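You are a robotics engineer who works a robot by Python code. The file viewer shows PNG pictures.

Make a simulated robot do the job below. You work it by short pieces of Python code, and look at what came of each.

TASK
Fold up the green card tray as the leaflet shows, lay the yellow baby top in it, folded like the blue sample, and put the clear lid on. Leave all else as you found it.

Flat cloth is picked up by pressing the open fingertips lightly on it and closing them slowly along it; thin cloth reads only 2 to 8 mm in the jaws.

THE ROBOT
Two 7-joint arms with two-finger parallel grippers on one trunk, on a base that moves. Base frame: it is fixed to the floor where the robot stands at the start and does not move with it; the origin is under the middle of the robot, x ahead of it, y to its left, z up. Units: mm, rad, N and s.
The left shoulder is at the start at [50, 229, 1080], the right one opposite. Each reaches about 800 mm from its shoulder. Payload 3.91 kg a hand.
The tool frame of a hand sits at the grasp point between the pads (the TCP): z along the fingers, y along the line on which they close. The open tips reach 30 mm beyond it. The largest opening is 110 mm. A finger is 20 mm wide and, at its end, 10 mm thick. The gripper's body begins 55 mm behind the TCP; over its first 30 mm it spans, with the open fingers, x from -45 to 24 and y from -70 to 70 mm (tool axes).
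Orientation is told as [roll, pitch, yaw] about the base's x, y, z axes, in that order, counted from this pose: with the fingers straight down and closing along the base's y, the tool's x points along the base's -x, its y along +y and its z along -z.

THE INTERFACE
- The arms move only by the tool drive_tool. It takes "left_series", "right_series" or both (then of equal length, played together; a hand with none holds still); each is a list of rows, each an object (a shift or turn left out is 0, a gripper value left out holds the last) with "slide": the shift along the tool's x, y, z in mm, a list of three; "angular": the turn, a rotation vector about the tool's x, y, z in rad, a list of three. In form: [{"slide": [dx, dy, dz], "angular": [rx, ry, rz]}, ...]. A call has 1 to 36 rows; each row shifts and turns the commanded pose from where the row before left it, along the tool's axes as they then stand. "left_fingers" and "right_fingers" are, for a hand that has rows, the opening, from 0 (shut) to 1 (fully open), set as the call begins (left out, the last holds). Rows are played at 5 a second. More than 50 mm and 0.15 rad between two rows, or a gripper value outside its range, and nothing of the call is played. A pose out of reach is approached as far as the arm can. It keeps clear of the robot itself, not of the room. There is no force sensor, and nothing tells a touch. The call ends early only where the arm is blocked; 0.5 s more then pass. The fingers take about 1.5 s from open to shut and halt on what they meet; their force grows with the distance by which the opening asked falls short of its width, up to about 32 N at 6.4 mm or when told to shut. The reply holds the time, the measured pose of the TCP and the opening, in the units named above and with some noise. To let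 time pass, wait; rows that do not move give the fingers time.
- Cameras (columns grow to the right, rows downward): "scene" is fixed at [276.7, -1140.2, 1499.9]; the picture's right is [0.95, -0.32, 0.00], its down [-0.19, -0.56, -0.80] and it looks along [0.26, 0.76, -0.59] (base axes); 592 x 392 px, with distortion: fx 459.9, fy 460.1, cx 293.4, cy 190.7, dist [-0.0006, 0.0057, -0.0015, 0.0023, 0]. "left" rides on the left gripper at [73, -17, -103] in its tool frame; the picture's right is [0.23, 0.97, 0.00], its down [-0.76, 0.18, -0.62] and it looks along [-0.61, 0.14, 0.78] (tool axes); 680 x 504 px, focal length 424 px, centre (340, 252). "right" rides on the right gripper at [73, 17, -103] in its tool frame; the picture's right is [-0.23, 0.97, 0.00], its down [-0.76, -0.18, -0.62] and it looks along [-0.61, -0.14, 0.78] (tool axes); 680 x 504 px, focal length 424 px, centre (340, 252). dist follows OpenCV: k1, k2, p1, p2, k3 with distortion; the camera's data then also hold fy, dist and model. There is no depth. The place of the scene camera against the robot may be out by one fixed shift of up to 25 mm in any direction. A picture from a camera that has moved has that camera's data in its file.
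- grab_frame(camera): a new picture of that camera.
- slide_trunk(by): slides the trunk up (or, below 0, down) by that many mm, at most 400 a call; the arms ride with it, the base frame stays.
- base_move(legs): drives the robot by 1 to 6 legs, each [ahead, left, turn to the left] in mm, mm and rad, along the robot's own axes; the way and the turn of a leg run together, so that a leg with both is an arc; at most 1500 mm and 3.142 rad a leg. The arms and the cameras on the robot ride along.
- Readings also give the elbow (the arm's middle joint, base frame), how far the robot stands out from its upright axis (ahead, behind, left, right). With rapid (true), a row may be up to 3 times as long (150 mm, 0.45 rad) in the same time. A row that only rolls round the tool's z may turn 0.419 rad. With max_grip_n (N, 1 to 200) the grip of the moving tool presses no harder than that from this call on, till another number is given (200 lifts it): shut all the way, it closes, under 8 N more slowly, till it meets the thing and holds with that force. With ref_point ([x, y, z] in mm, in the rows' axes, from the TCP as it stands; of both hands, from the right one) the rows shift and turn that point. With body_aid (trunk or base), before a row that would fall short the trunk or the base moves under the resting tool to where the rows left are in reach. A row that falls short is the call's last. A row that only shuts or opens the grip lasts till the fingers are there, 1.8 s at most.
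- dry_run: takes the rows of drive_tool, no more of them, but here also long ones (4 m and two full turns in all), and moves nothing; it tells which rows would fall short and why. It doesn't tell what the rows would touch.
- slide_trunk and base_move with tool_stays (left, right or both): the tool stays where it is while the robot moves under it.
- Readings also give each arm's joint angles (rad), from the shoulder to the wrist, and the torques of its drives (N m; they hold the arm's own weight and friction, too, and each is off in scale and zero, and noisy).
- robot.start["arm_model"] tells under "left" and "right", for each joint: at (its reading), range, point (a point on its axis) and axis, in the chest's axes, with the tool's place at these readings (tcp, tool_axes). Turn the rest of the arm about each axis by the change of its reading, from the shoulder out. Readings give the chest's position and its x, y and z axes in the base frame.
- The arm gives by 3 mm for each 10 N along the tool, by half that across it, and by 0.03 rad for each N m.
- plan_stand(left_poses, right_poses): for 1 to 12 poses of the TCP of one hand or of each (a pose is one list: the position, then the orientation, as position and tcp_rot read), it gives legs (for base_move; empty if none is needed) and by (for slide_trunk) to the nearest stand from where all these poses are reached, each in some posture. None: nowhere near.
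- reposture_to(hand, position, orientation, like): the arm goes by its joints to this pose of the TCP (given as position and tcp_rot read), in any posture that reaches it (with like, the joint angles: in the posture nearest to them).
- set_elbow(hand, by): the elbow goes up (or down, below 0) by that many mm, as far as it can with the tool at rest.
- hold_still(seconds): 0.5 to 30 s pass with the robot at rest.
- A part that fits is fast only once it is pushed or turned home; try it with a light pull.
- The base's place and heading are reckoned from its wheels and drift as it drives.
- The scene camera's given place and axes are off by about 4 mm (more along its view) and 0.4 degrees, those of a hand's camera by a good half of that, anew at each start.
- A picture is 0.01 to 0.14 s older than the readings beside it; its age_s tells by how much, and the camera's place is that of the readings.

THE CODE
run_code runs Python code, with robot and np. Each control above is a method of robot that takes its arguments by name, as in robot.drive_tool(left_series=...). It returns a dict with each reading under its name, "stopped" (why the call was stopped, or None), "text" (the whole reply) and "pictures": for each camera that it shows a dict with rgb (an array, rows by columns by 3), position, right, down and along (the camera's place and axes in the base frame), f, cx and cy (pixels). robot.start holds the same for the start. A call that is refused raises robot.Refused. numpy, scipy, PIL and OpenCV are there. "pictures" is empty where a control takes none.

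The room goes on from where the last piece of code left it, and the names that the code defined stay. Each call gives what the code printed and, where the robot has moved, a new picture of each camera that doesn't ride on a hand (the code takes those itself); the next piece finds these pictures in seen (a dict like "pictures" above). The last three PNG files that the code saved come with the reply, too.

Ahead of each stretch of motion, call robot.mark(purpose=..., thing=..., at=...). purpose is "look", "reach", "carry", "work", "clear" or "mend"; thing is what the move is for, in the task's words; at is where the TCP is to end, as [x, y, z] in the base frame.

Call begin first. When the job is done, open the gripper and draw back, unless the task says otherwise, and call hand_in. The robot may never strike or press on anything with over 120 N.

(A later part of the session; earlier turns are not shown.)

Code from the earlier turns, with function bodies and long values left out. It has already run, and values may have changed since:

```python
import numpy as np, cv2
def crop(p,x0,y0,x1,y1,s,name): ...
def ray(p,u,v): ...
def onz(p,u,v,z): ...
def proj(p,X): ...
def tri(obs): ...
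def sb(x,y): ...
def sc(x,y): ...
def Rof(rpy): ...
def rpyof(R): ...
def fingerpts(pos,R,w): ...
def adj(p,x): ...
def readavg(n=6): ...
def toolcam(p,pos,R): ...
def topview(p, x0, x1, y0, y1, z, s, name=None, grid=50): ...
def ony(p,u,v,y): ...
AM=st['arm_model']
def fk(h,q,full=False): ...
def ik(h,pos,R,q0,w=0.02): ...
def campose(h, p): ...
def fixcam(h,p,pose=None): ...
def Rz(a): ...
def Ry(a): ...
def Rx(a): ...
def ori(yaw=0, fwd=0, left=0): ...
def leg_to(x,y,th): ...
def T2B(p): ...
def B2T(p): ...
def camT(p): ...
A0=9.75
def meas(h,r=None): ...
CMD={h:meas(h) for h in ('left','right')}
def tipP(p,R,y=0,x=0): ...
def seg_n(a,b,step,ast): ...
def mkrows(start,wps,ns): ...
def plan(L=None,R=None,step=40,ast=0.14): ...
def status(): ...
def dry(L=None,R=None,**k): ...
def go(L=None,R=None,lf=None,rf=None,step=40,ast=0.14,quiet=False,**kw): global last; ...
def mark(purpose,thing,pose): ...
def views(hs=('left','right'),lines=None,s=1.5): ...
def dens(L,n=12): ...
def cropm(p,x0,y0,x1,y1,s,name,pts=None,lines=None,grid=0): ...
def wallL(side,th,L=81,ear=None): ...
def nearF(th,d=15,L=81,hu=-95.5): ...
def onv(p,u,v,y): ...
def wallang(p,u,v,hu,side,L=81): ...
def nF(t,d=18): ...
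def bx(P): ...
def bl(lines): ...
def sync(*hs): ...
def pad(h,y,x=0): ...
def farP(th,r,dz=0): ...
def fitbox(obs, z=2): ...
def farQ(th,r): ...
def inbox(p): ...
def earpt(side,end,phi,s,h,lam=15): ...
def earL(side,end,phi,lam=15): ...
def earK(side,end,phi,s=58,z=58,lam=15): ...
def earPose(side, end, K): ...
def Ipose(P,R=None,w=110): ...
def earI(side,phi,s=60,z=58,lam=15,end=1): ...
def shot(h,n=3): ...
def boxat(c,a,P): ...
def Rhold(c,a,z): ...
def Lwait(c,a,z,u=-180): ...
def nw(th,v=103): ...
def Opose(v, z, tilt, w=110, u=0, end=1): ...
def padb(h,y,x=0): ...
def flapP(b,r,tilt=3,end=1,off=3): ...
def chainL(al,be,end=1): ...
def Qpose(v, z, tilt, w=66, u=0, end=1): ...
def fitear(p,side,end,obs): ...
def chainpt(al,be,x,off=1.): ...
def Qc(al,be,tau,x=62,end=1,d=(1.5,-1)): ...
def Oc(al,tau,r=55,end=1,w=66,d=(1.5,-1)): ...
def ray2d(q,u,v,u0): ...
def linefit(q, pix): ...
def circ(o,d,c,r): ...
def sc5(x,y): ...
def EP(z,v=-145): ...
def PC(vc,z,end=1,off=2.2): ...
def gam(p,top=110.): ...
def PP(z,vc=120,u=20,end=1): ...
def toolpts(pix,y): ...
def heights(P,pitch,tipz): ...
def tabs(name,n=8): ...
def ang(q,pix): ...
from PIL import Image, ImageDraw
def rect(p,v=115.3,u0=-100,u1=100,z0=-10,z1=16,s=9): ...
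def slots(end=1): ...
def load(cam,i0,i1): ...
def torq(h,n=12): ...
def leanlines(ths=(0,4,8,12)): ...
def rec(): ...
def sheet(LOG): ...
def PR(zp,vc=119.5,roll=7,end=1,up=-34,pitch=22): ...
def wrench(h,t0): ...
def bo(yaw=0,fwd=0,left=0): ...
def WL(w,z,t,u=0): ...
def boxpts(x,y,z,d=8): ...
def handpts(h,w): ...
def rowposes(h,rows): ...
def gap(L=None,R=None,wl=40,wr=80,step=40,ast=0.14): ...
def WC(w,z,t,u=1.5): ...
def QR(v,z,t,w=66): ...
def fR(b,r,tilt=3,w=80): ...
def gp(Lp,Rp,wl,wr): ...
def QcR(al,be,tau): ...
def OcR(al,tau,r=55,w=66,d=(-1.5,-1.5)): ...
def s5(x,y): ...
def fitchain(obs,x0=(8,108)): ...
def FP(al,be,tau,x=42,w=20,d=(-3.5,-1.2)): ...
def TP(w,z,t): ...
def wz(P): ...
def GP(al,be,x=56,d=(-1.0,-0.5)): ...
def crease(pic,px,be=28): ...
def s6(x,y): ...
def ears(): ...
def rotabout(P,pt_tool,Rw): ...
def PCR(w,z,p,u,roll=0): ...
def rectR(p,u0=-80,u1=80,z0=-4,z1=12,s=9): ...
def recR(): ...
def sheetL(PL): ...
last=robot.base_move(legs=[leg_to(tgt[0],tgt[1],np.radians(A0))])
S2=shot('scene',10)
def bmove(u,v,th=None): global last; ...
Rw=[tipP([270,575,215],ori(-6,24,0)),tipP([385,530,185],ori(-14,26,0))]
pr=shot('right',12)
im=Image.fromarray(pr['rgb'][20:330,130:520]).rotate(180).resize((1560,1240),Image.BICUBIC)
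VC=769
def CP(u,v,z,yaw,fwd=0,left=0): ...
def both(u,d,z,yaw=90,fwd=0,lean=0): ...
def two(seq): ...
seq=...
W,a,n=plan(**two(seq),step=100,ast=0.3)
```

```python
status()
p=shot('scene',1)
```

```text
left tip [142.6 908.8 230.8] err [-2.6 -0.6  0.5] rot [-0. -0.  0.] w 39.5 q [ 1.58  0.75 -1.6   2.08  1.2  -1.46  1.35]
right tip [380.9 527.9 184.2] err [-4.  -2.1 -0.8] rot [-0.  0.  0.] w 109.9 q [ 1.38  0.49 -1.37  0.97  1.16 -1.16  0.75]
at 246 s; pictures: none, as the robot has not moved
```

```python
p=shot('scene',4)
Image.fromarray(p['rgb']).resize((1184,784),Image.LANCZOS).save('s.png')
topview(p,-140,620,400,1150,2,1.3,'t.png')
pl=shot('left',3); Image.fromarray(pl['rgb']).save('l.png')
```

```text
at 246 s; pictures: s.png, t.png, l.png
```

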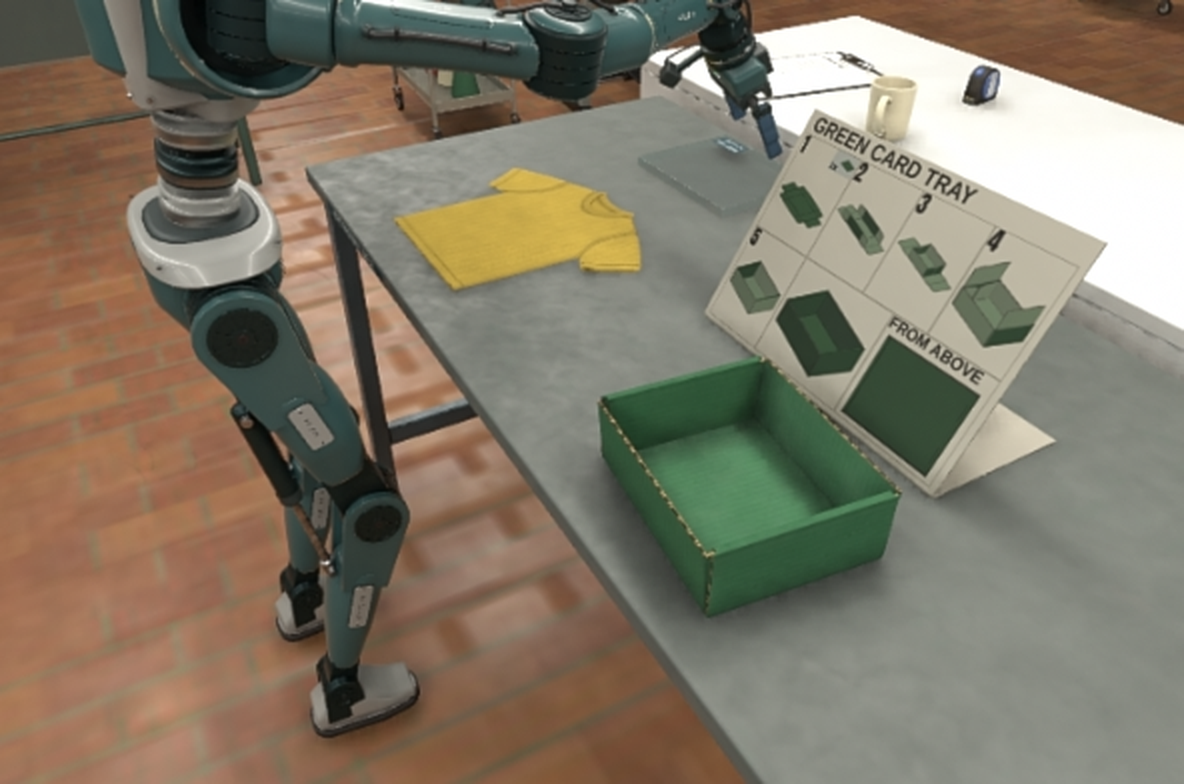

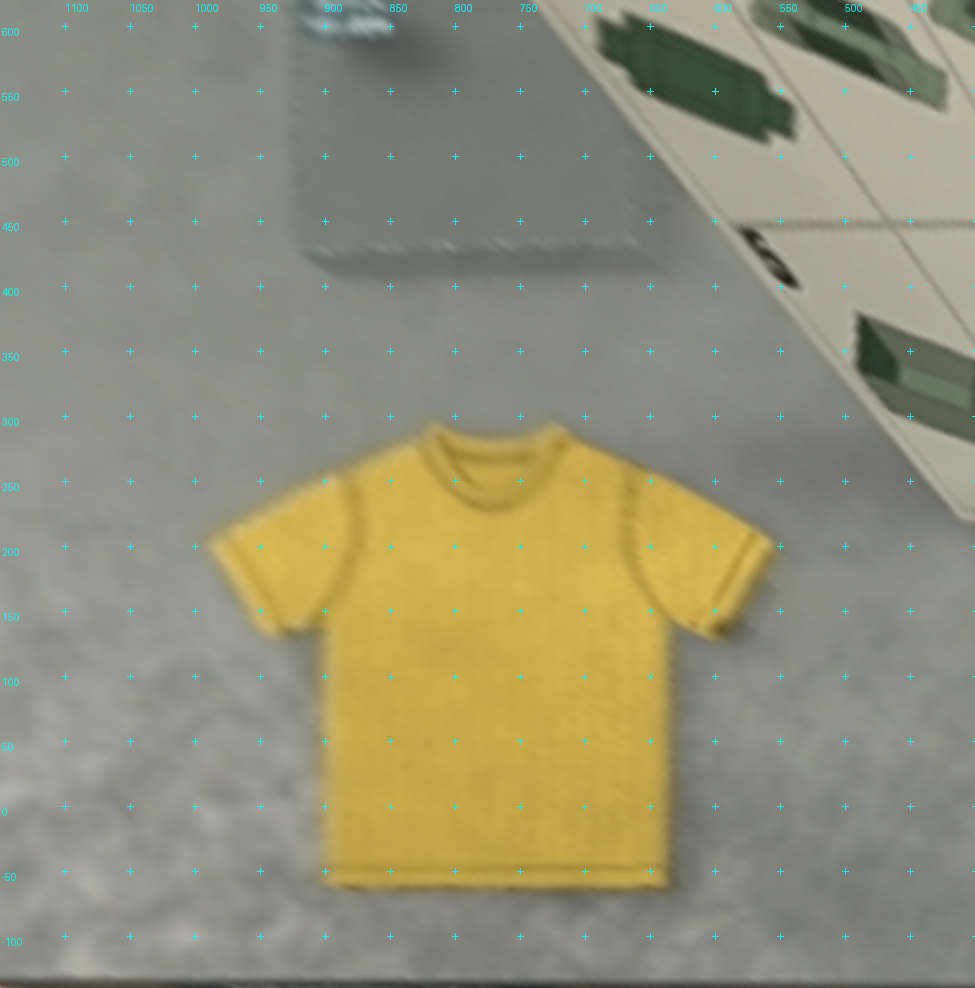

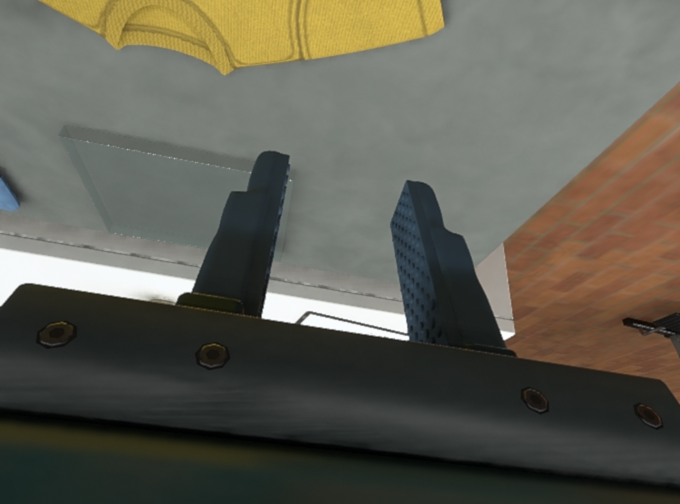

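```python
s=[both(250,105,70,85)]
print(gap(**two(s),wl=36,wr=36))
mark('reach','yellow baby top (shoulders)',both(252,100,0,85)[0])
go(**two(s),lf=36,rf=36)
pl=shot('left',3); pr=shot('right',3)
a=topview(pl,150,350,780,1000,2,3,None,25); b=topview(pr,150,350,540,760,2,3,None,25)
im=Image.new('RGB',(a.width+b.width,a.height)); im.paste(a,(0,0)); im.paste(b,(a.width,0)); im.save('t.png')
im=Image.new('RGB',(1360,504)); im.paste(Image.fromarray(pl['rgb']),(0,0)); im.paste(Image.fromarray(pr['rgb']),(680,0)); im.save('l.png')
```

```text
[249, 247, 236, 221, 208, 194, 177, 158, 142, 128, 117, 110, 105]
13 rows t 248.8
left tip [249.5 874.2  69.5] err [-0.5  0.4 -0.5] rot [-0.01 -0.   -0.  ] w 36.0 q [ 1.36  0.27 -1.71  1.01  1.5  -1.3  -0.72]
right tip [247.8 661.3  71.3] err [-2.1 -2.5  1.3] rot [-0.  0. -0.] w 35.9 q [ 1.29  0.28 -1.56  1.02  1.37 -1.38 -0.72]
at 249 s; pictures: scene, t.png, l.png
```

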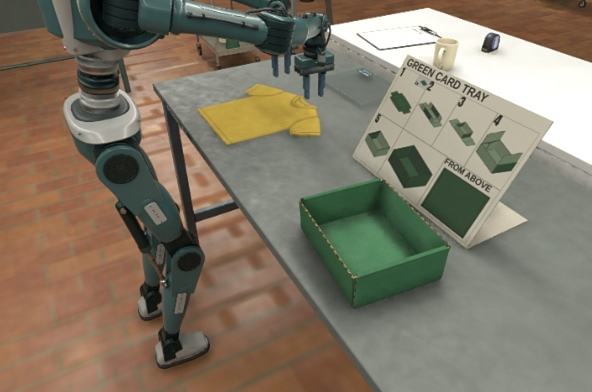

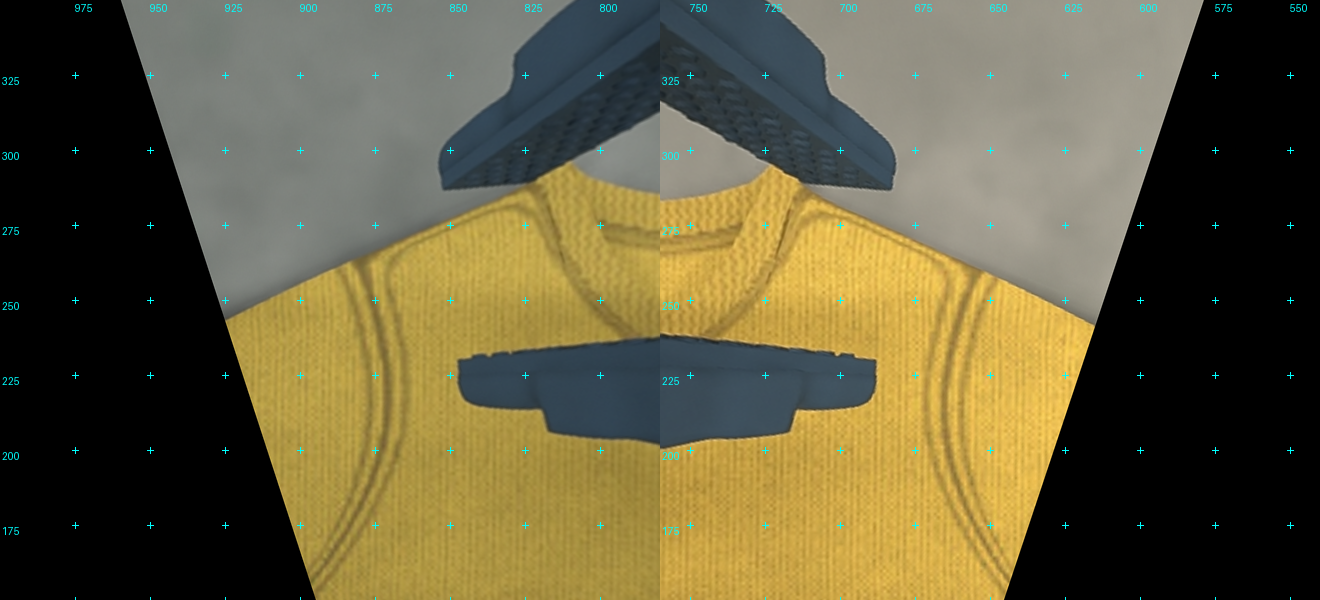

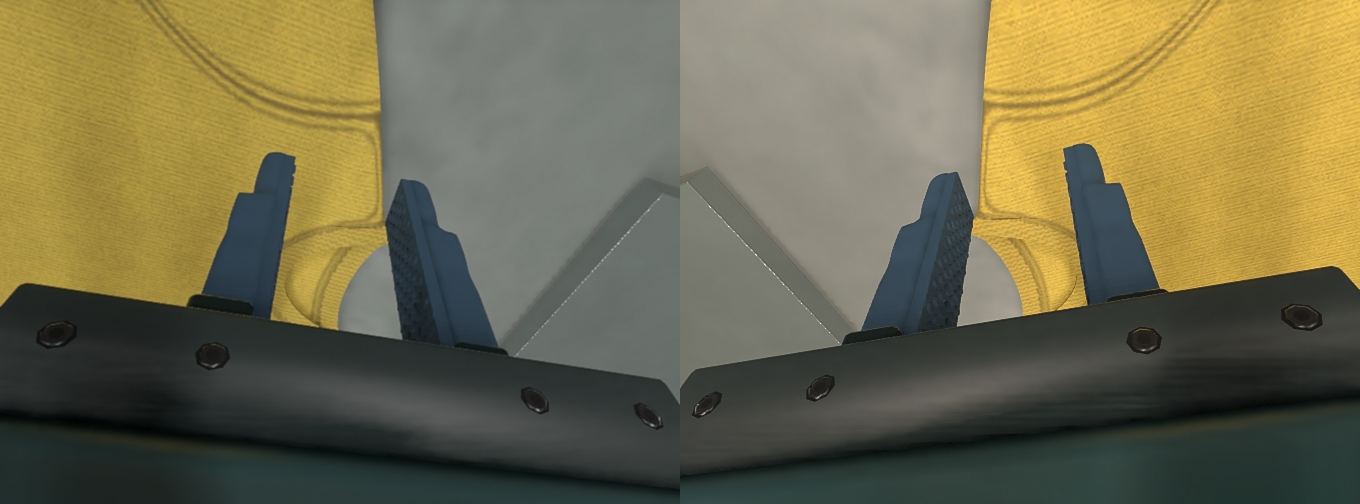

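```python
L1=CP(246,869,0,-88); R1=CP(247.5,671,-1.0,88)
go(L=[CP(246,869,14,-88),L1],R=[CP(247.5,671,14,88),R1],step=25)
robot.mark(purpose='work',thing='yellow baby top (pinch the shoulders)',at=T2B(L1[0]).round(1).tolist())
last=robot.drive_tool(left_series=[{}]*8,right_series=[{}]*8,left_fingers=0,right_fingers=0,max_grip_n=7.5)
print(last['t']); status()
pl=shot('left',2); pr=shot('right',2)
im=Image.new('RGB',(1360,504)); im.paste(Image.fromarray(pl['rgb']),(0,0)); im.paste(Image.fromarray(pr['rgb']),(680,0)); im.save('l.png')
```

```text
4 rows t 250.1
left tip [243.6 869.5   2. ] err [-2.3  0.6  2. ] rot [-0.  0.  0.] w 36.0 q [ 1.24  0.18 -1.75  0.84  1.48 -1.18 -0.83]
right tip [244.2 671.    2. ] err [-3.2 -0.   3. ] rot [-0.  0. -0.] w 35.9 q [ 1.18  0.18 -1.58  0.83  1.33 -1.26 -0.84]
254.0
left tip [243.8 869.3   2. ] err [-2.4  0.4  2. ] rot [-0.   -0.01 -0.01] w 4.5 q [ 1.24  0.18 -1.75  0.85  1.48 -1.18 -0.83]
right tip [245.5 673.    2.3] err [-2.   1.9  3.3] rot [ 0. -0. -0.] w 4.5 q [ 1.17  0.18 -1.57  0.83  1.33 -1.26 -0.84]
at 254 s; pictures: scene, l.png
```

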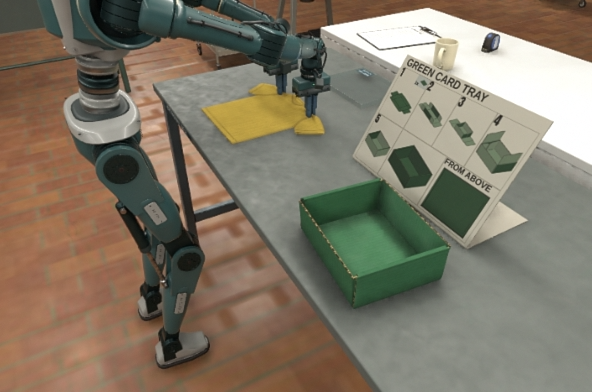

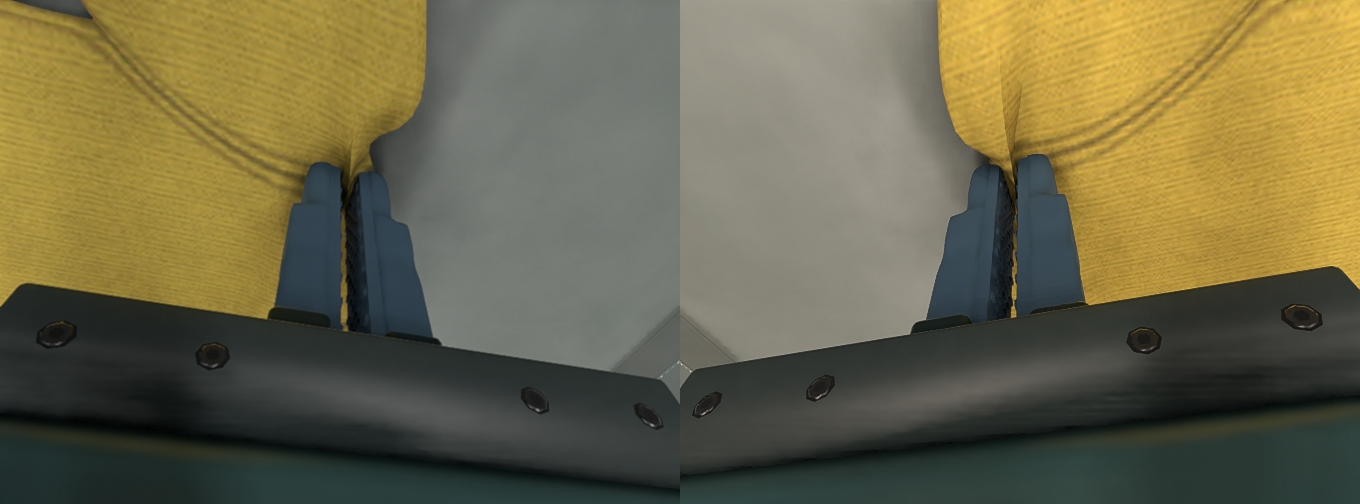

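```python
def both2(u,d,z,yaw=90,fwd=0,lean=0,dv=1): 
    a,b=both(u,d,z,yaw,fwd,lean); return (a[0]+[0,dv,0],a[1]),(b[0]+[0,dv,0],b[1])
s=[both2(250,99,40,88,2),both2(262,99,120,88,7),both2(288,99,245,92,20),both2(305,99,335,92,33)]
dry(**two(s))
mark('carry','yellow baby top (turn it face down)',both2(-30,99,18,92,25)[0])
go(**two(s),lf=0,rf=0,max_grip_n=25,step=35)
p=shot('scene',2); Image.fromarray(p['rgb'][:250,100:450]).resize((1400,1000),Image.LANCZOS).save('s.png')
```

```text
12 rows
every row is in reach
12 rows t 257.7
left tip [302.3 871.8 337.9] err [-2.8  2.9  2.8] rot [-0. -0. -0.] w 3.5 q [ 1.81  0.45 -1.66  1.48  1.28 -1.31 -0.53]
right tip [302.6 670.6 337.4] err [-2.4 -0.3  2.4] rot [-0.  0. -0.] w 3.6 q [ 1.7   0.45 -1.49  1.48  1.18 -1.42 -0.56]
at 258 s; pictures: scene, s.png
```

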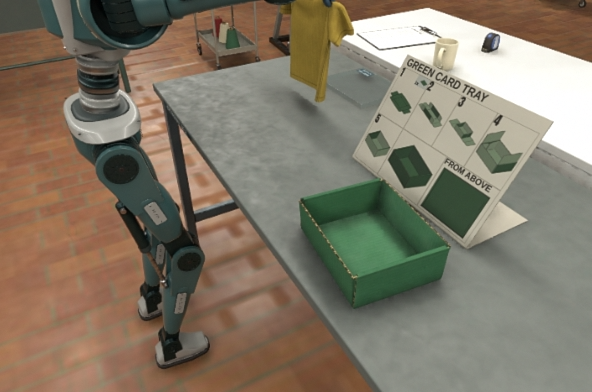

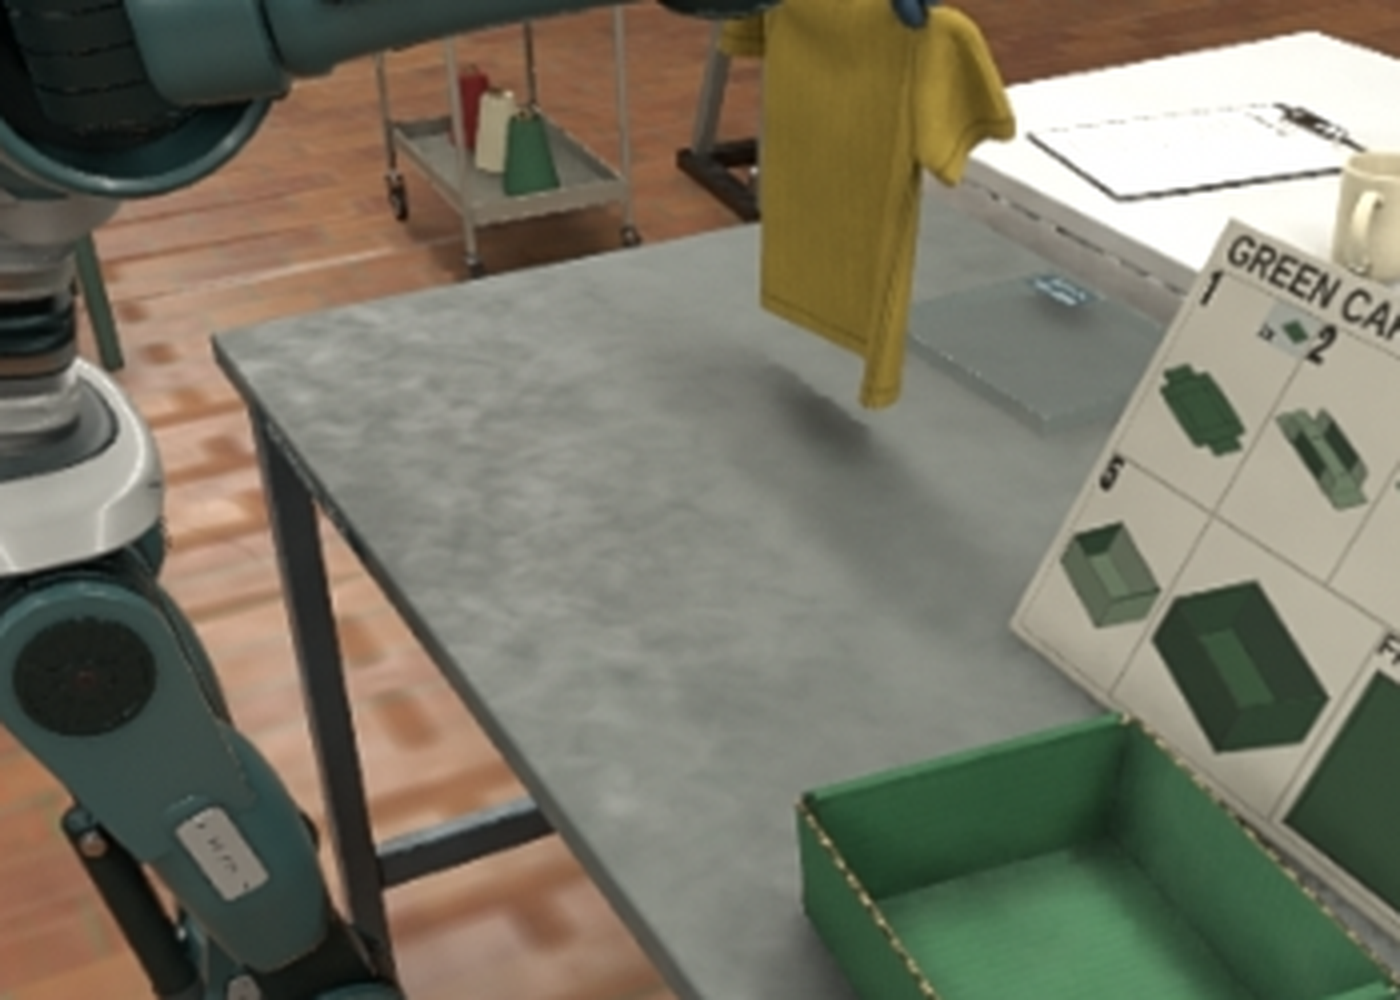

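```python
pl=shot('left',2); pr=shot('right',2)
im=Image.new('RGB',(1360,504)); im.paste(Image.fromarray(pl['rgb']),(0,0)); im.paste(Image.fromarray(pr['rgb']),(680,0)); im.save('l.png')
p=shot('scene',5); Image.fromarray(p['rgb'][0:130,260:380]).resize((960,1040),Image.LANCZOS).save('s.png')
for px in [(290.5,76),(316,88),(316,101),(324,100)]:
    for uu in (290,305,320):
        o=p['position']; d=ray(p,px) if True else None
        d=np.array(d).reshape(-1)[-3:]
        t=(uu-o[0])/d[0]; print(px,(o+t*d).round(0))
```

```text
Traceback (most recent call last):
  File "code156", line 6, in <module>
    o=p['position']; d=ray(p,px) if True else None
                       ~~~^^^^^^
TypeError: ray() missing 1 required positional argument: 'v'
at 259 s; pictures: l.png, s.png
```

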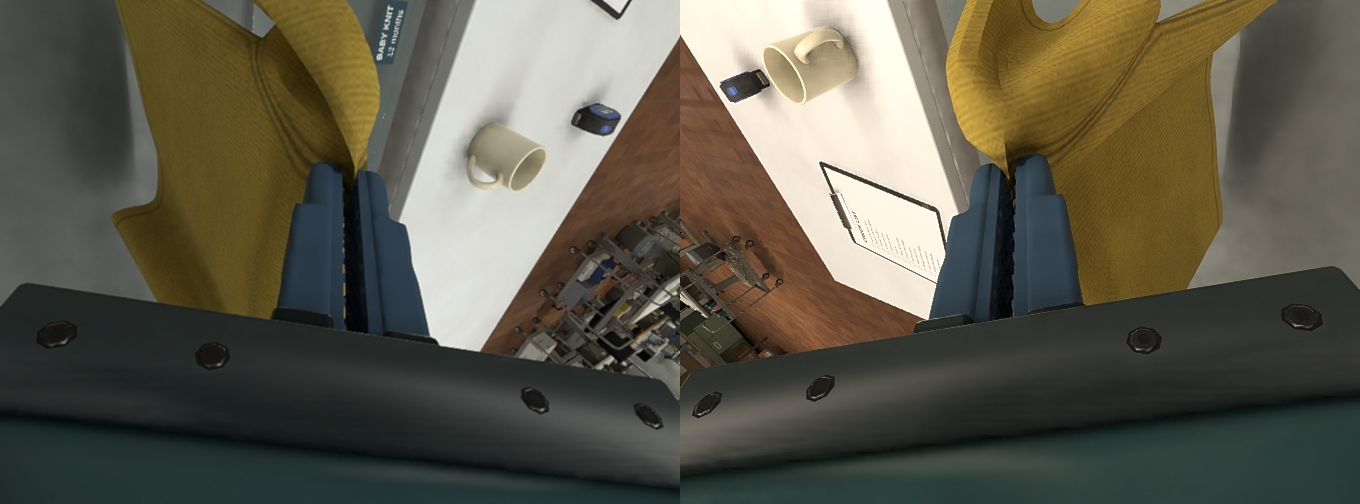

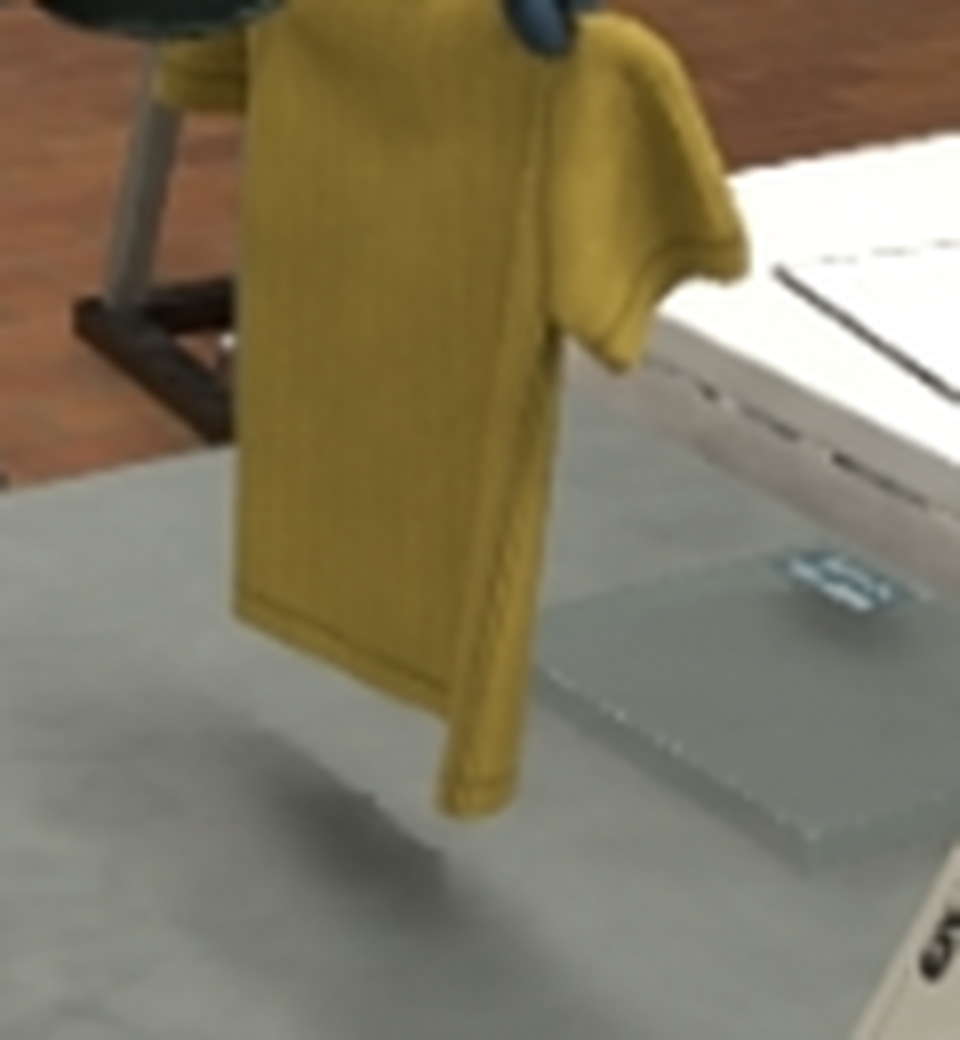

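```python
ps=p
def sp(x,y): return (260+x/8-0.5+0.0625,y/8-0.5+0.0625)
print(tri([(pl,112,213),(ps,*sp(437,808))]) if True else 0)
```

```text
(array([259.12, 678.3 ,  49.4 ]), [np.float64(1.3113341519065407), np.float64(1.3113341519063866)])
at 259 s; pictures: none, as the robot has not moved
```

```python
a=topview(pl,200,400,600,950,47,2,None,25); b=topview(pr,200,400,600,950,47,2,None,25); c=topview(ps,200,400,600,950,47,2,None,25)
im=Image.new('RGB',(a.width,a.height*3)); im.paste(a,(0,0)); im.paste(b,(0,a.height)); im.paste(c,(0,2*a.height)); im.save('t.png')
```

```text
at 259 s; pictures: t.png
```

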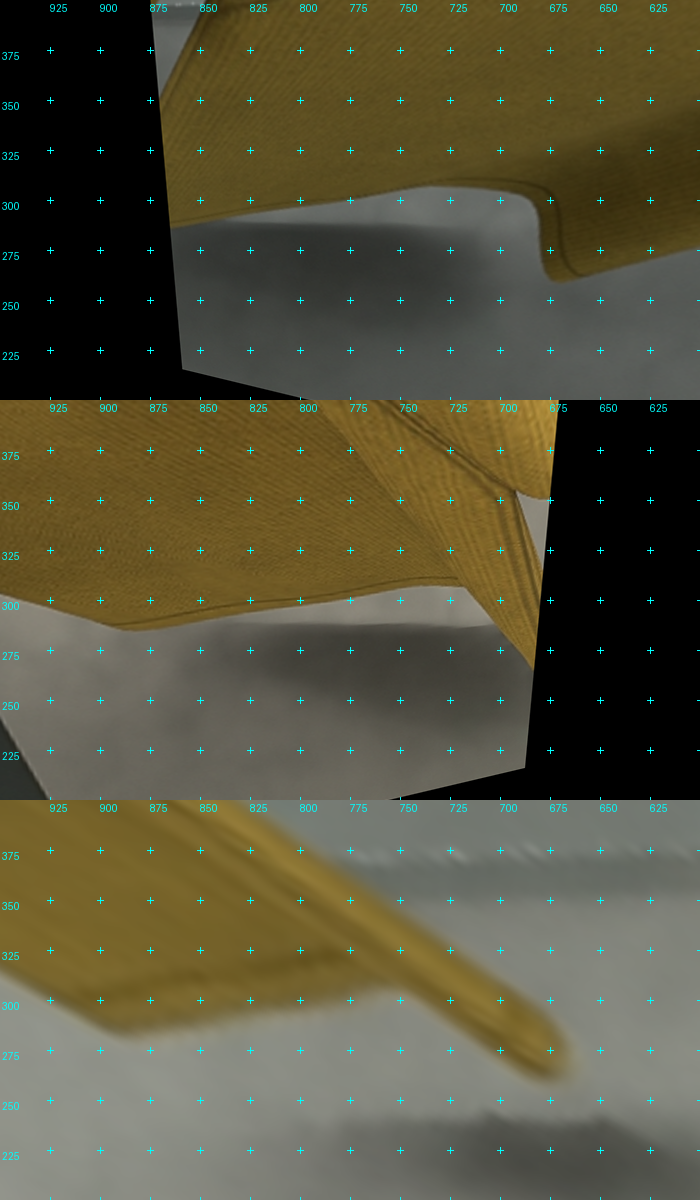

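```python
s=[both2(310,99.5,308,92,33,dv=-28),both2(303,99.5,280,92,33,dv=-22),both2(272,99.5,252,92,32,dv=4),both2(205,99.5,205,92,30,dv=14)]
dry(**two(s))
go(**two(s),step=22)
p=shot('scene',3); Image.fromarray(p['rgb'][0:170,180:400]).resize((1320,1020),Image.LANCZOS).save('s.png')
pl=shot('left',2); pr=shot('right',2)
im=Image.new('RGB',(1360,504)); im.paste(Image.fromarray(pl['rgb']),(0,0)); im.paste(Image.fromarray(pr['rgb']),(680,0)); im.save('l.png')
```

```text
8 rows
every row is in reach
11 rows t 261.5
left tip [206.7 881.6 205.9] err [ 1.6 -0.8  0.8] rot [ 0.   -0.01 -0.  ] w 3.5 q [ 1.64  0.61 -1.79  1.91  1.03 -1.27 -0.18]
right tip [201.3 682.7 204.9] err [-3.7 -0.6 -0.1] rot [-0.01  0.   -0.  ] w 3.6 q [ 1.49  0.55 -1.62  1.89  0.96 -1.41 -0.2 ]
at 262 s; pictures: scene, s.png, l.png
```

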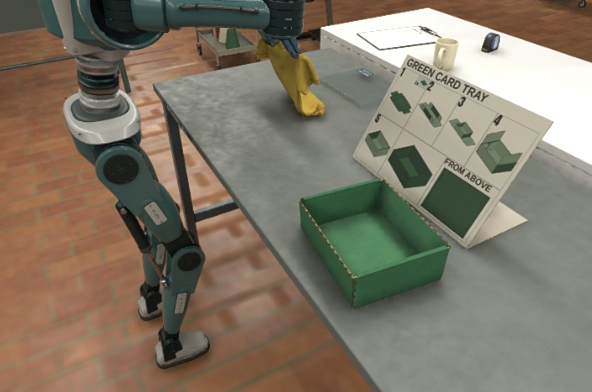

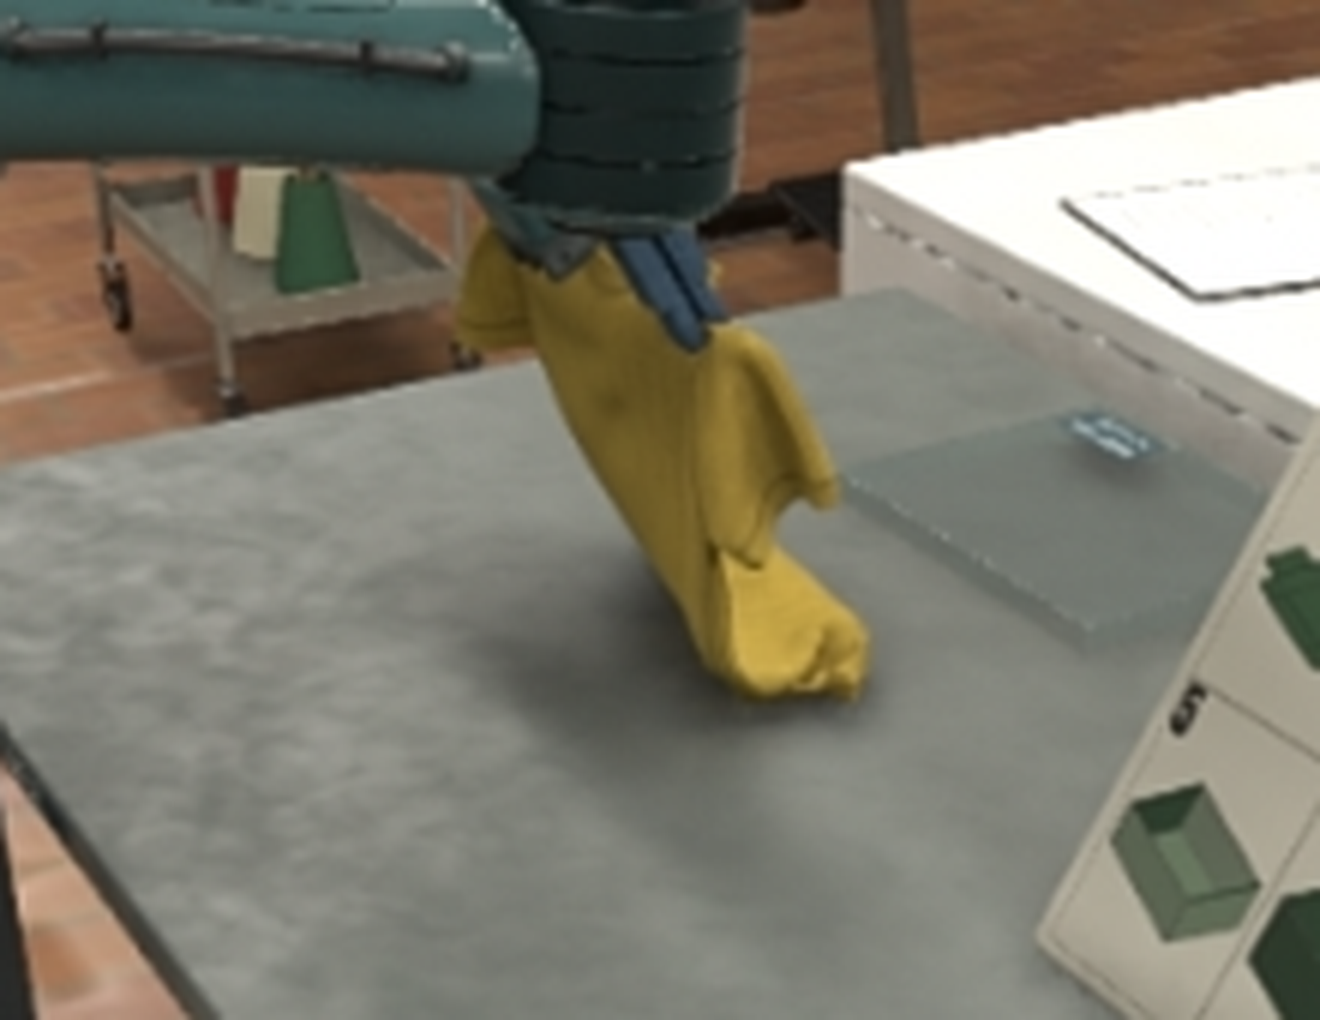

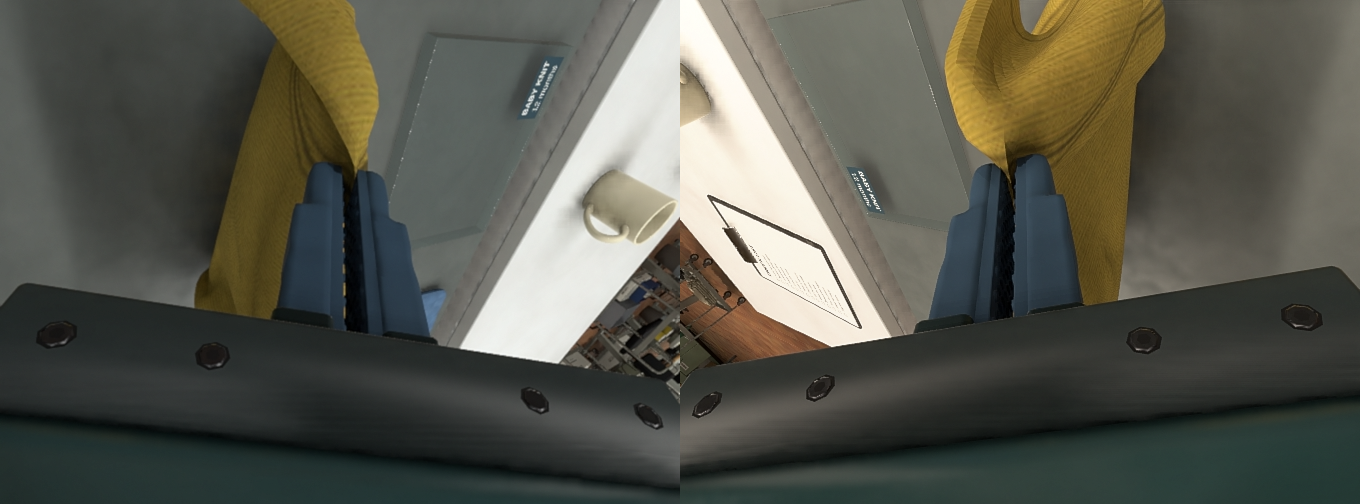

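```python
s=[both2(130,99.5,170,92,29,dv=10),both2(45,99.5,120,92,27,dv=4)]
go(**two(s),step=25)
p=shot('scene',3); Image.fromarray(p['rgb'][20:190,160:380]).resize((1320,1020),Image.LANCZOS).save('s.png')
pl=shot('left',2); pr=shot('right',2)
im=Image.new('RGB',(1360,504)); im.paste(Image.fromarray(pl['rgb']),(0,0)); im.paste(Image.fromarray(pr['rgb']),(680,0)); im.save('l.png')
```

```text
8 rows t 264.5
left tip [ 45.2 873.7 118.7] err [ 0.2  1.3 -1.2] rot [-0.  0.  0.] w 3.5 q [ 1.43  0.61 -1.94  2.33  0.7  -1.46  0.27]
right tip [ 41.2 669.3 121.4] err [-3.7 -4.1  1.4] rot [-0.  0. -0.] w 3.6 q [ 1.28  0.62 -1.8   2.34  0.66 -1.56  0.19]
at 265 s; pictures: scene, s.png, l.png
```

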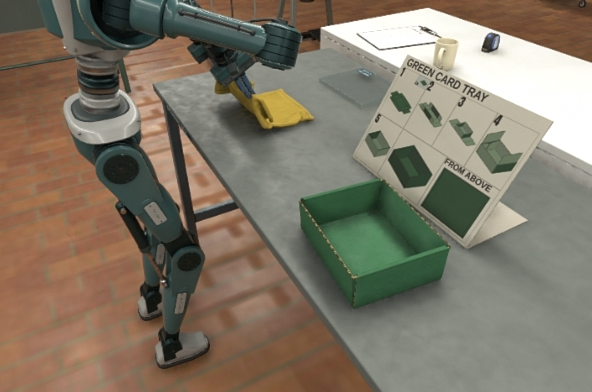

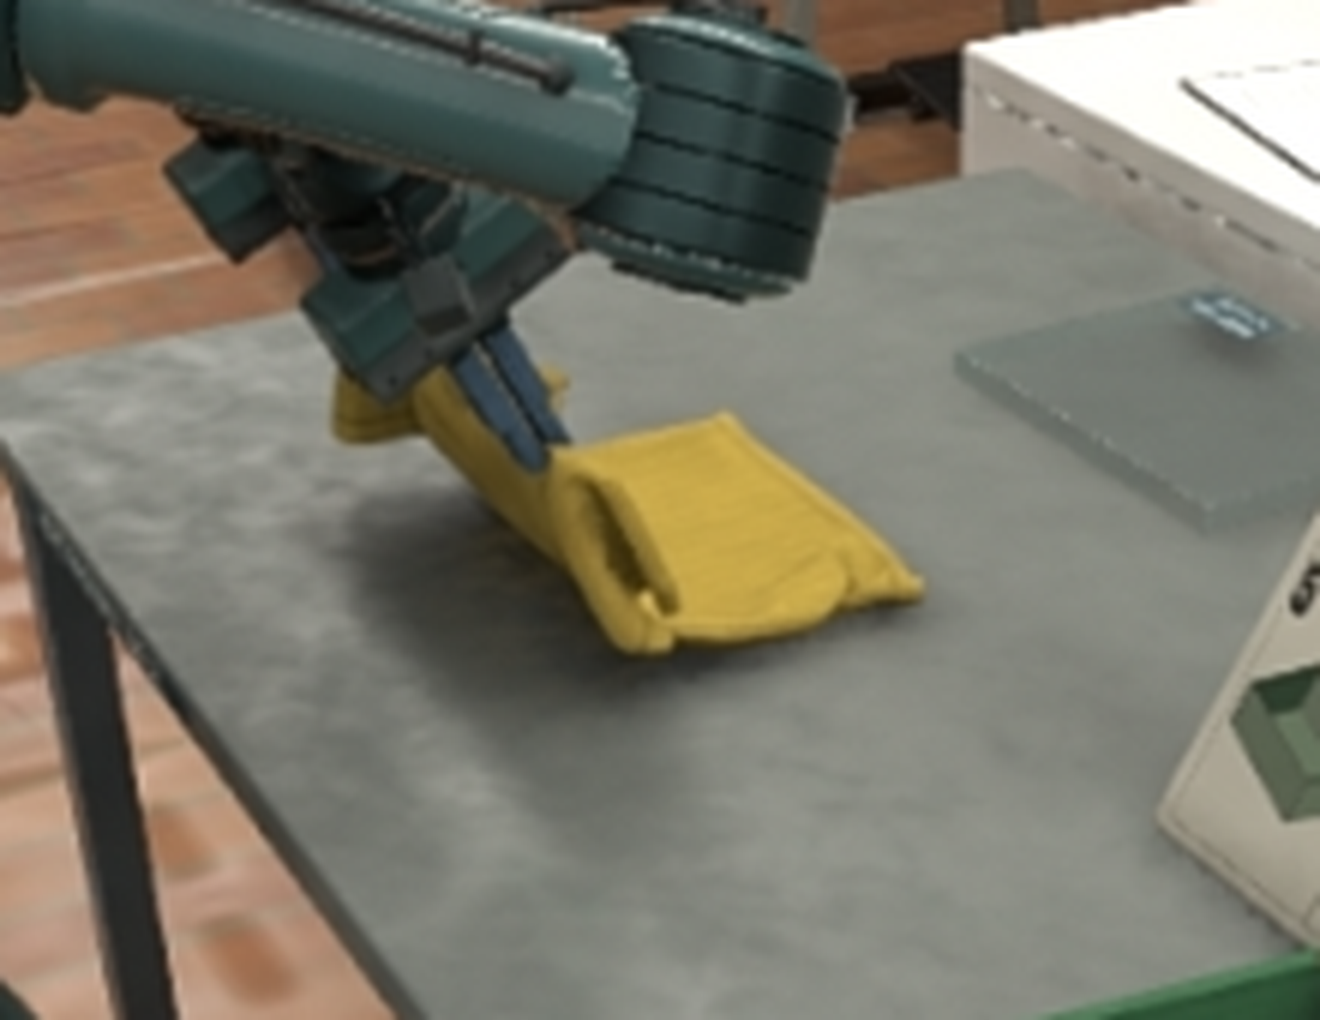

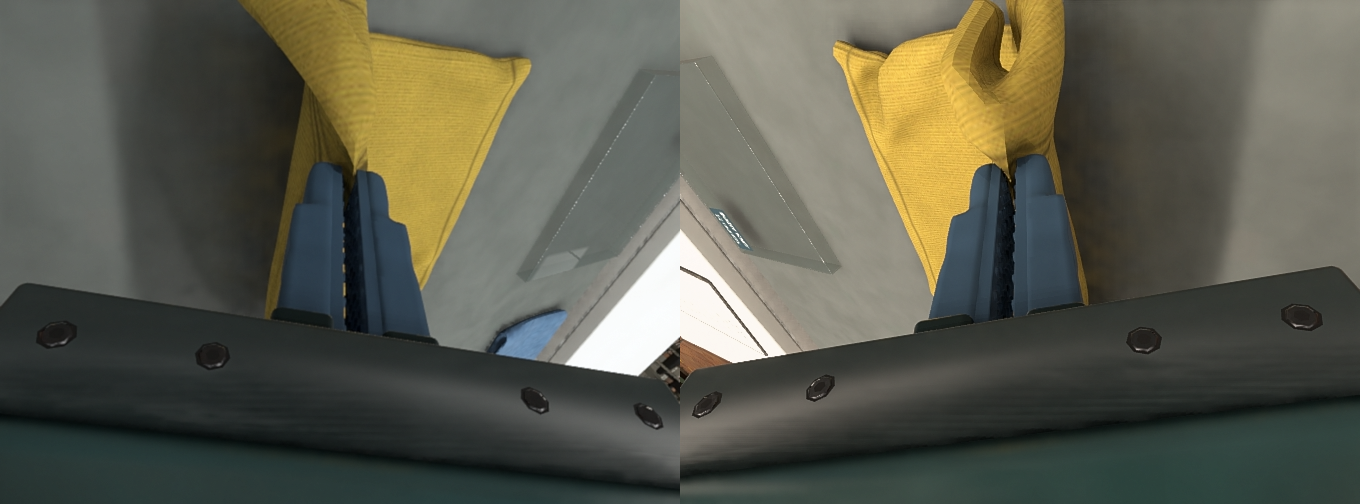

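```python
s=[both2(0,100,72,92,24,dv=2),both2(-42,100.5,16,92,22,dv=1)]
dry(**two(s))
go(**two(s),step=22)
p=shot('scene',3); Image.fromarray(p['rgb'][20:190,160:380]).resize((1320,1020),Image.LANCZOS).save('s.png')
pl=shot('left',2); pr=shot('right',2)
im=Image.new('RGB',(1360,504)); im.paste(Image.fromarray(pl['rgb']),(0,0)); im.paste(Image.fromarray(pr['rgb']),(680,0)); im.save('l.png')
topview(p,-140,350,500,1050,4,2,'t.png')
```

```text
4 rows
every row is in reach
7 rows t 267.8
left tip [-44.6 869.7  15.3] err [-2.7 -0.9 -0.7] rot [ 0. -0. -0.] w 3.5 q [ 1.15  0.5  -2.14  2.28  0.41 -1.48  0.47]
right tip [-45.5 668.2  17.8] err [-3.5 -1.2  1.8] rot [-0.  0.  0.] w 3.6 q [ 1.02  0.57 -2.02  2.29  0.36 -1.53  0.35]
at 268 s; pictures: scene, s.png, l.png, t.png
```

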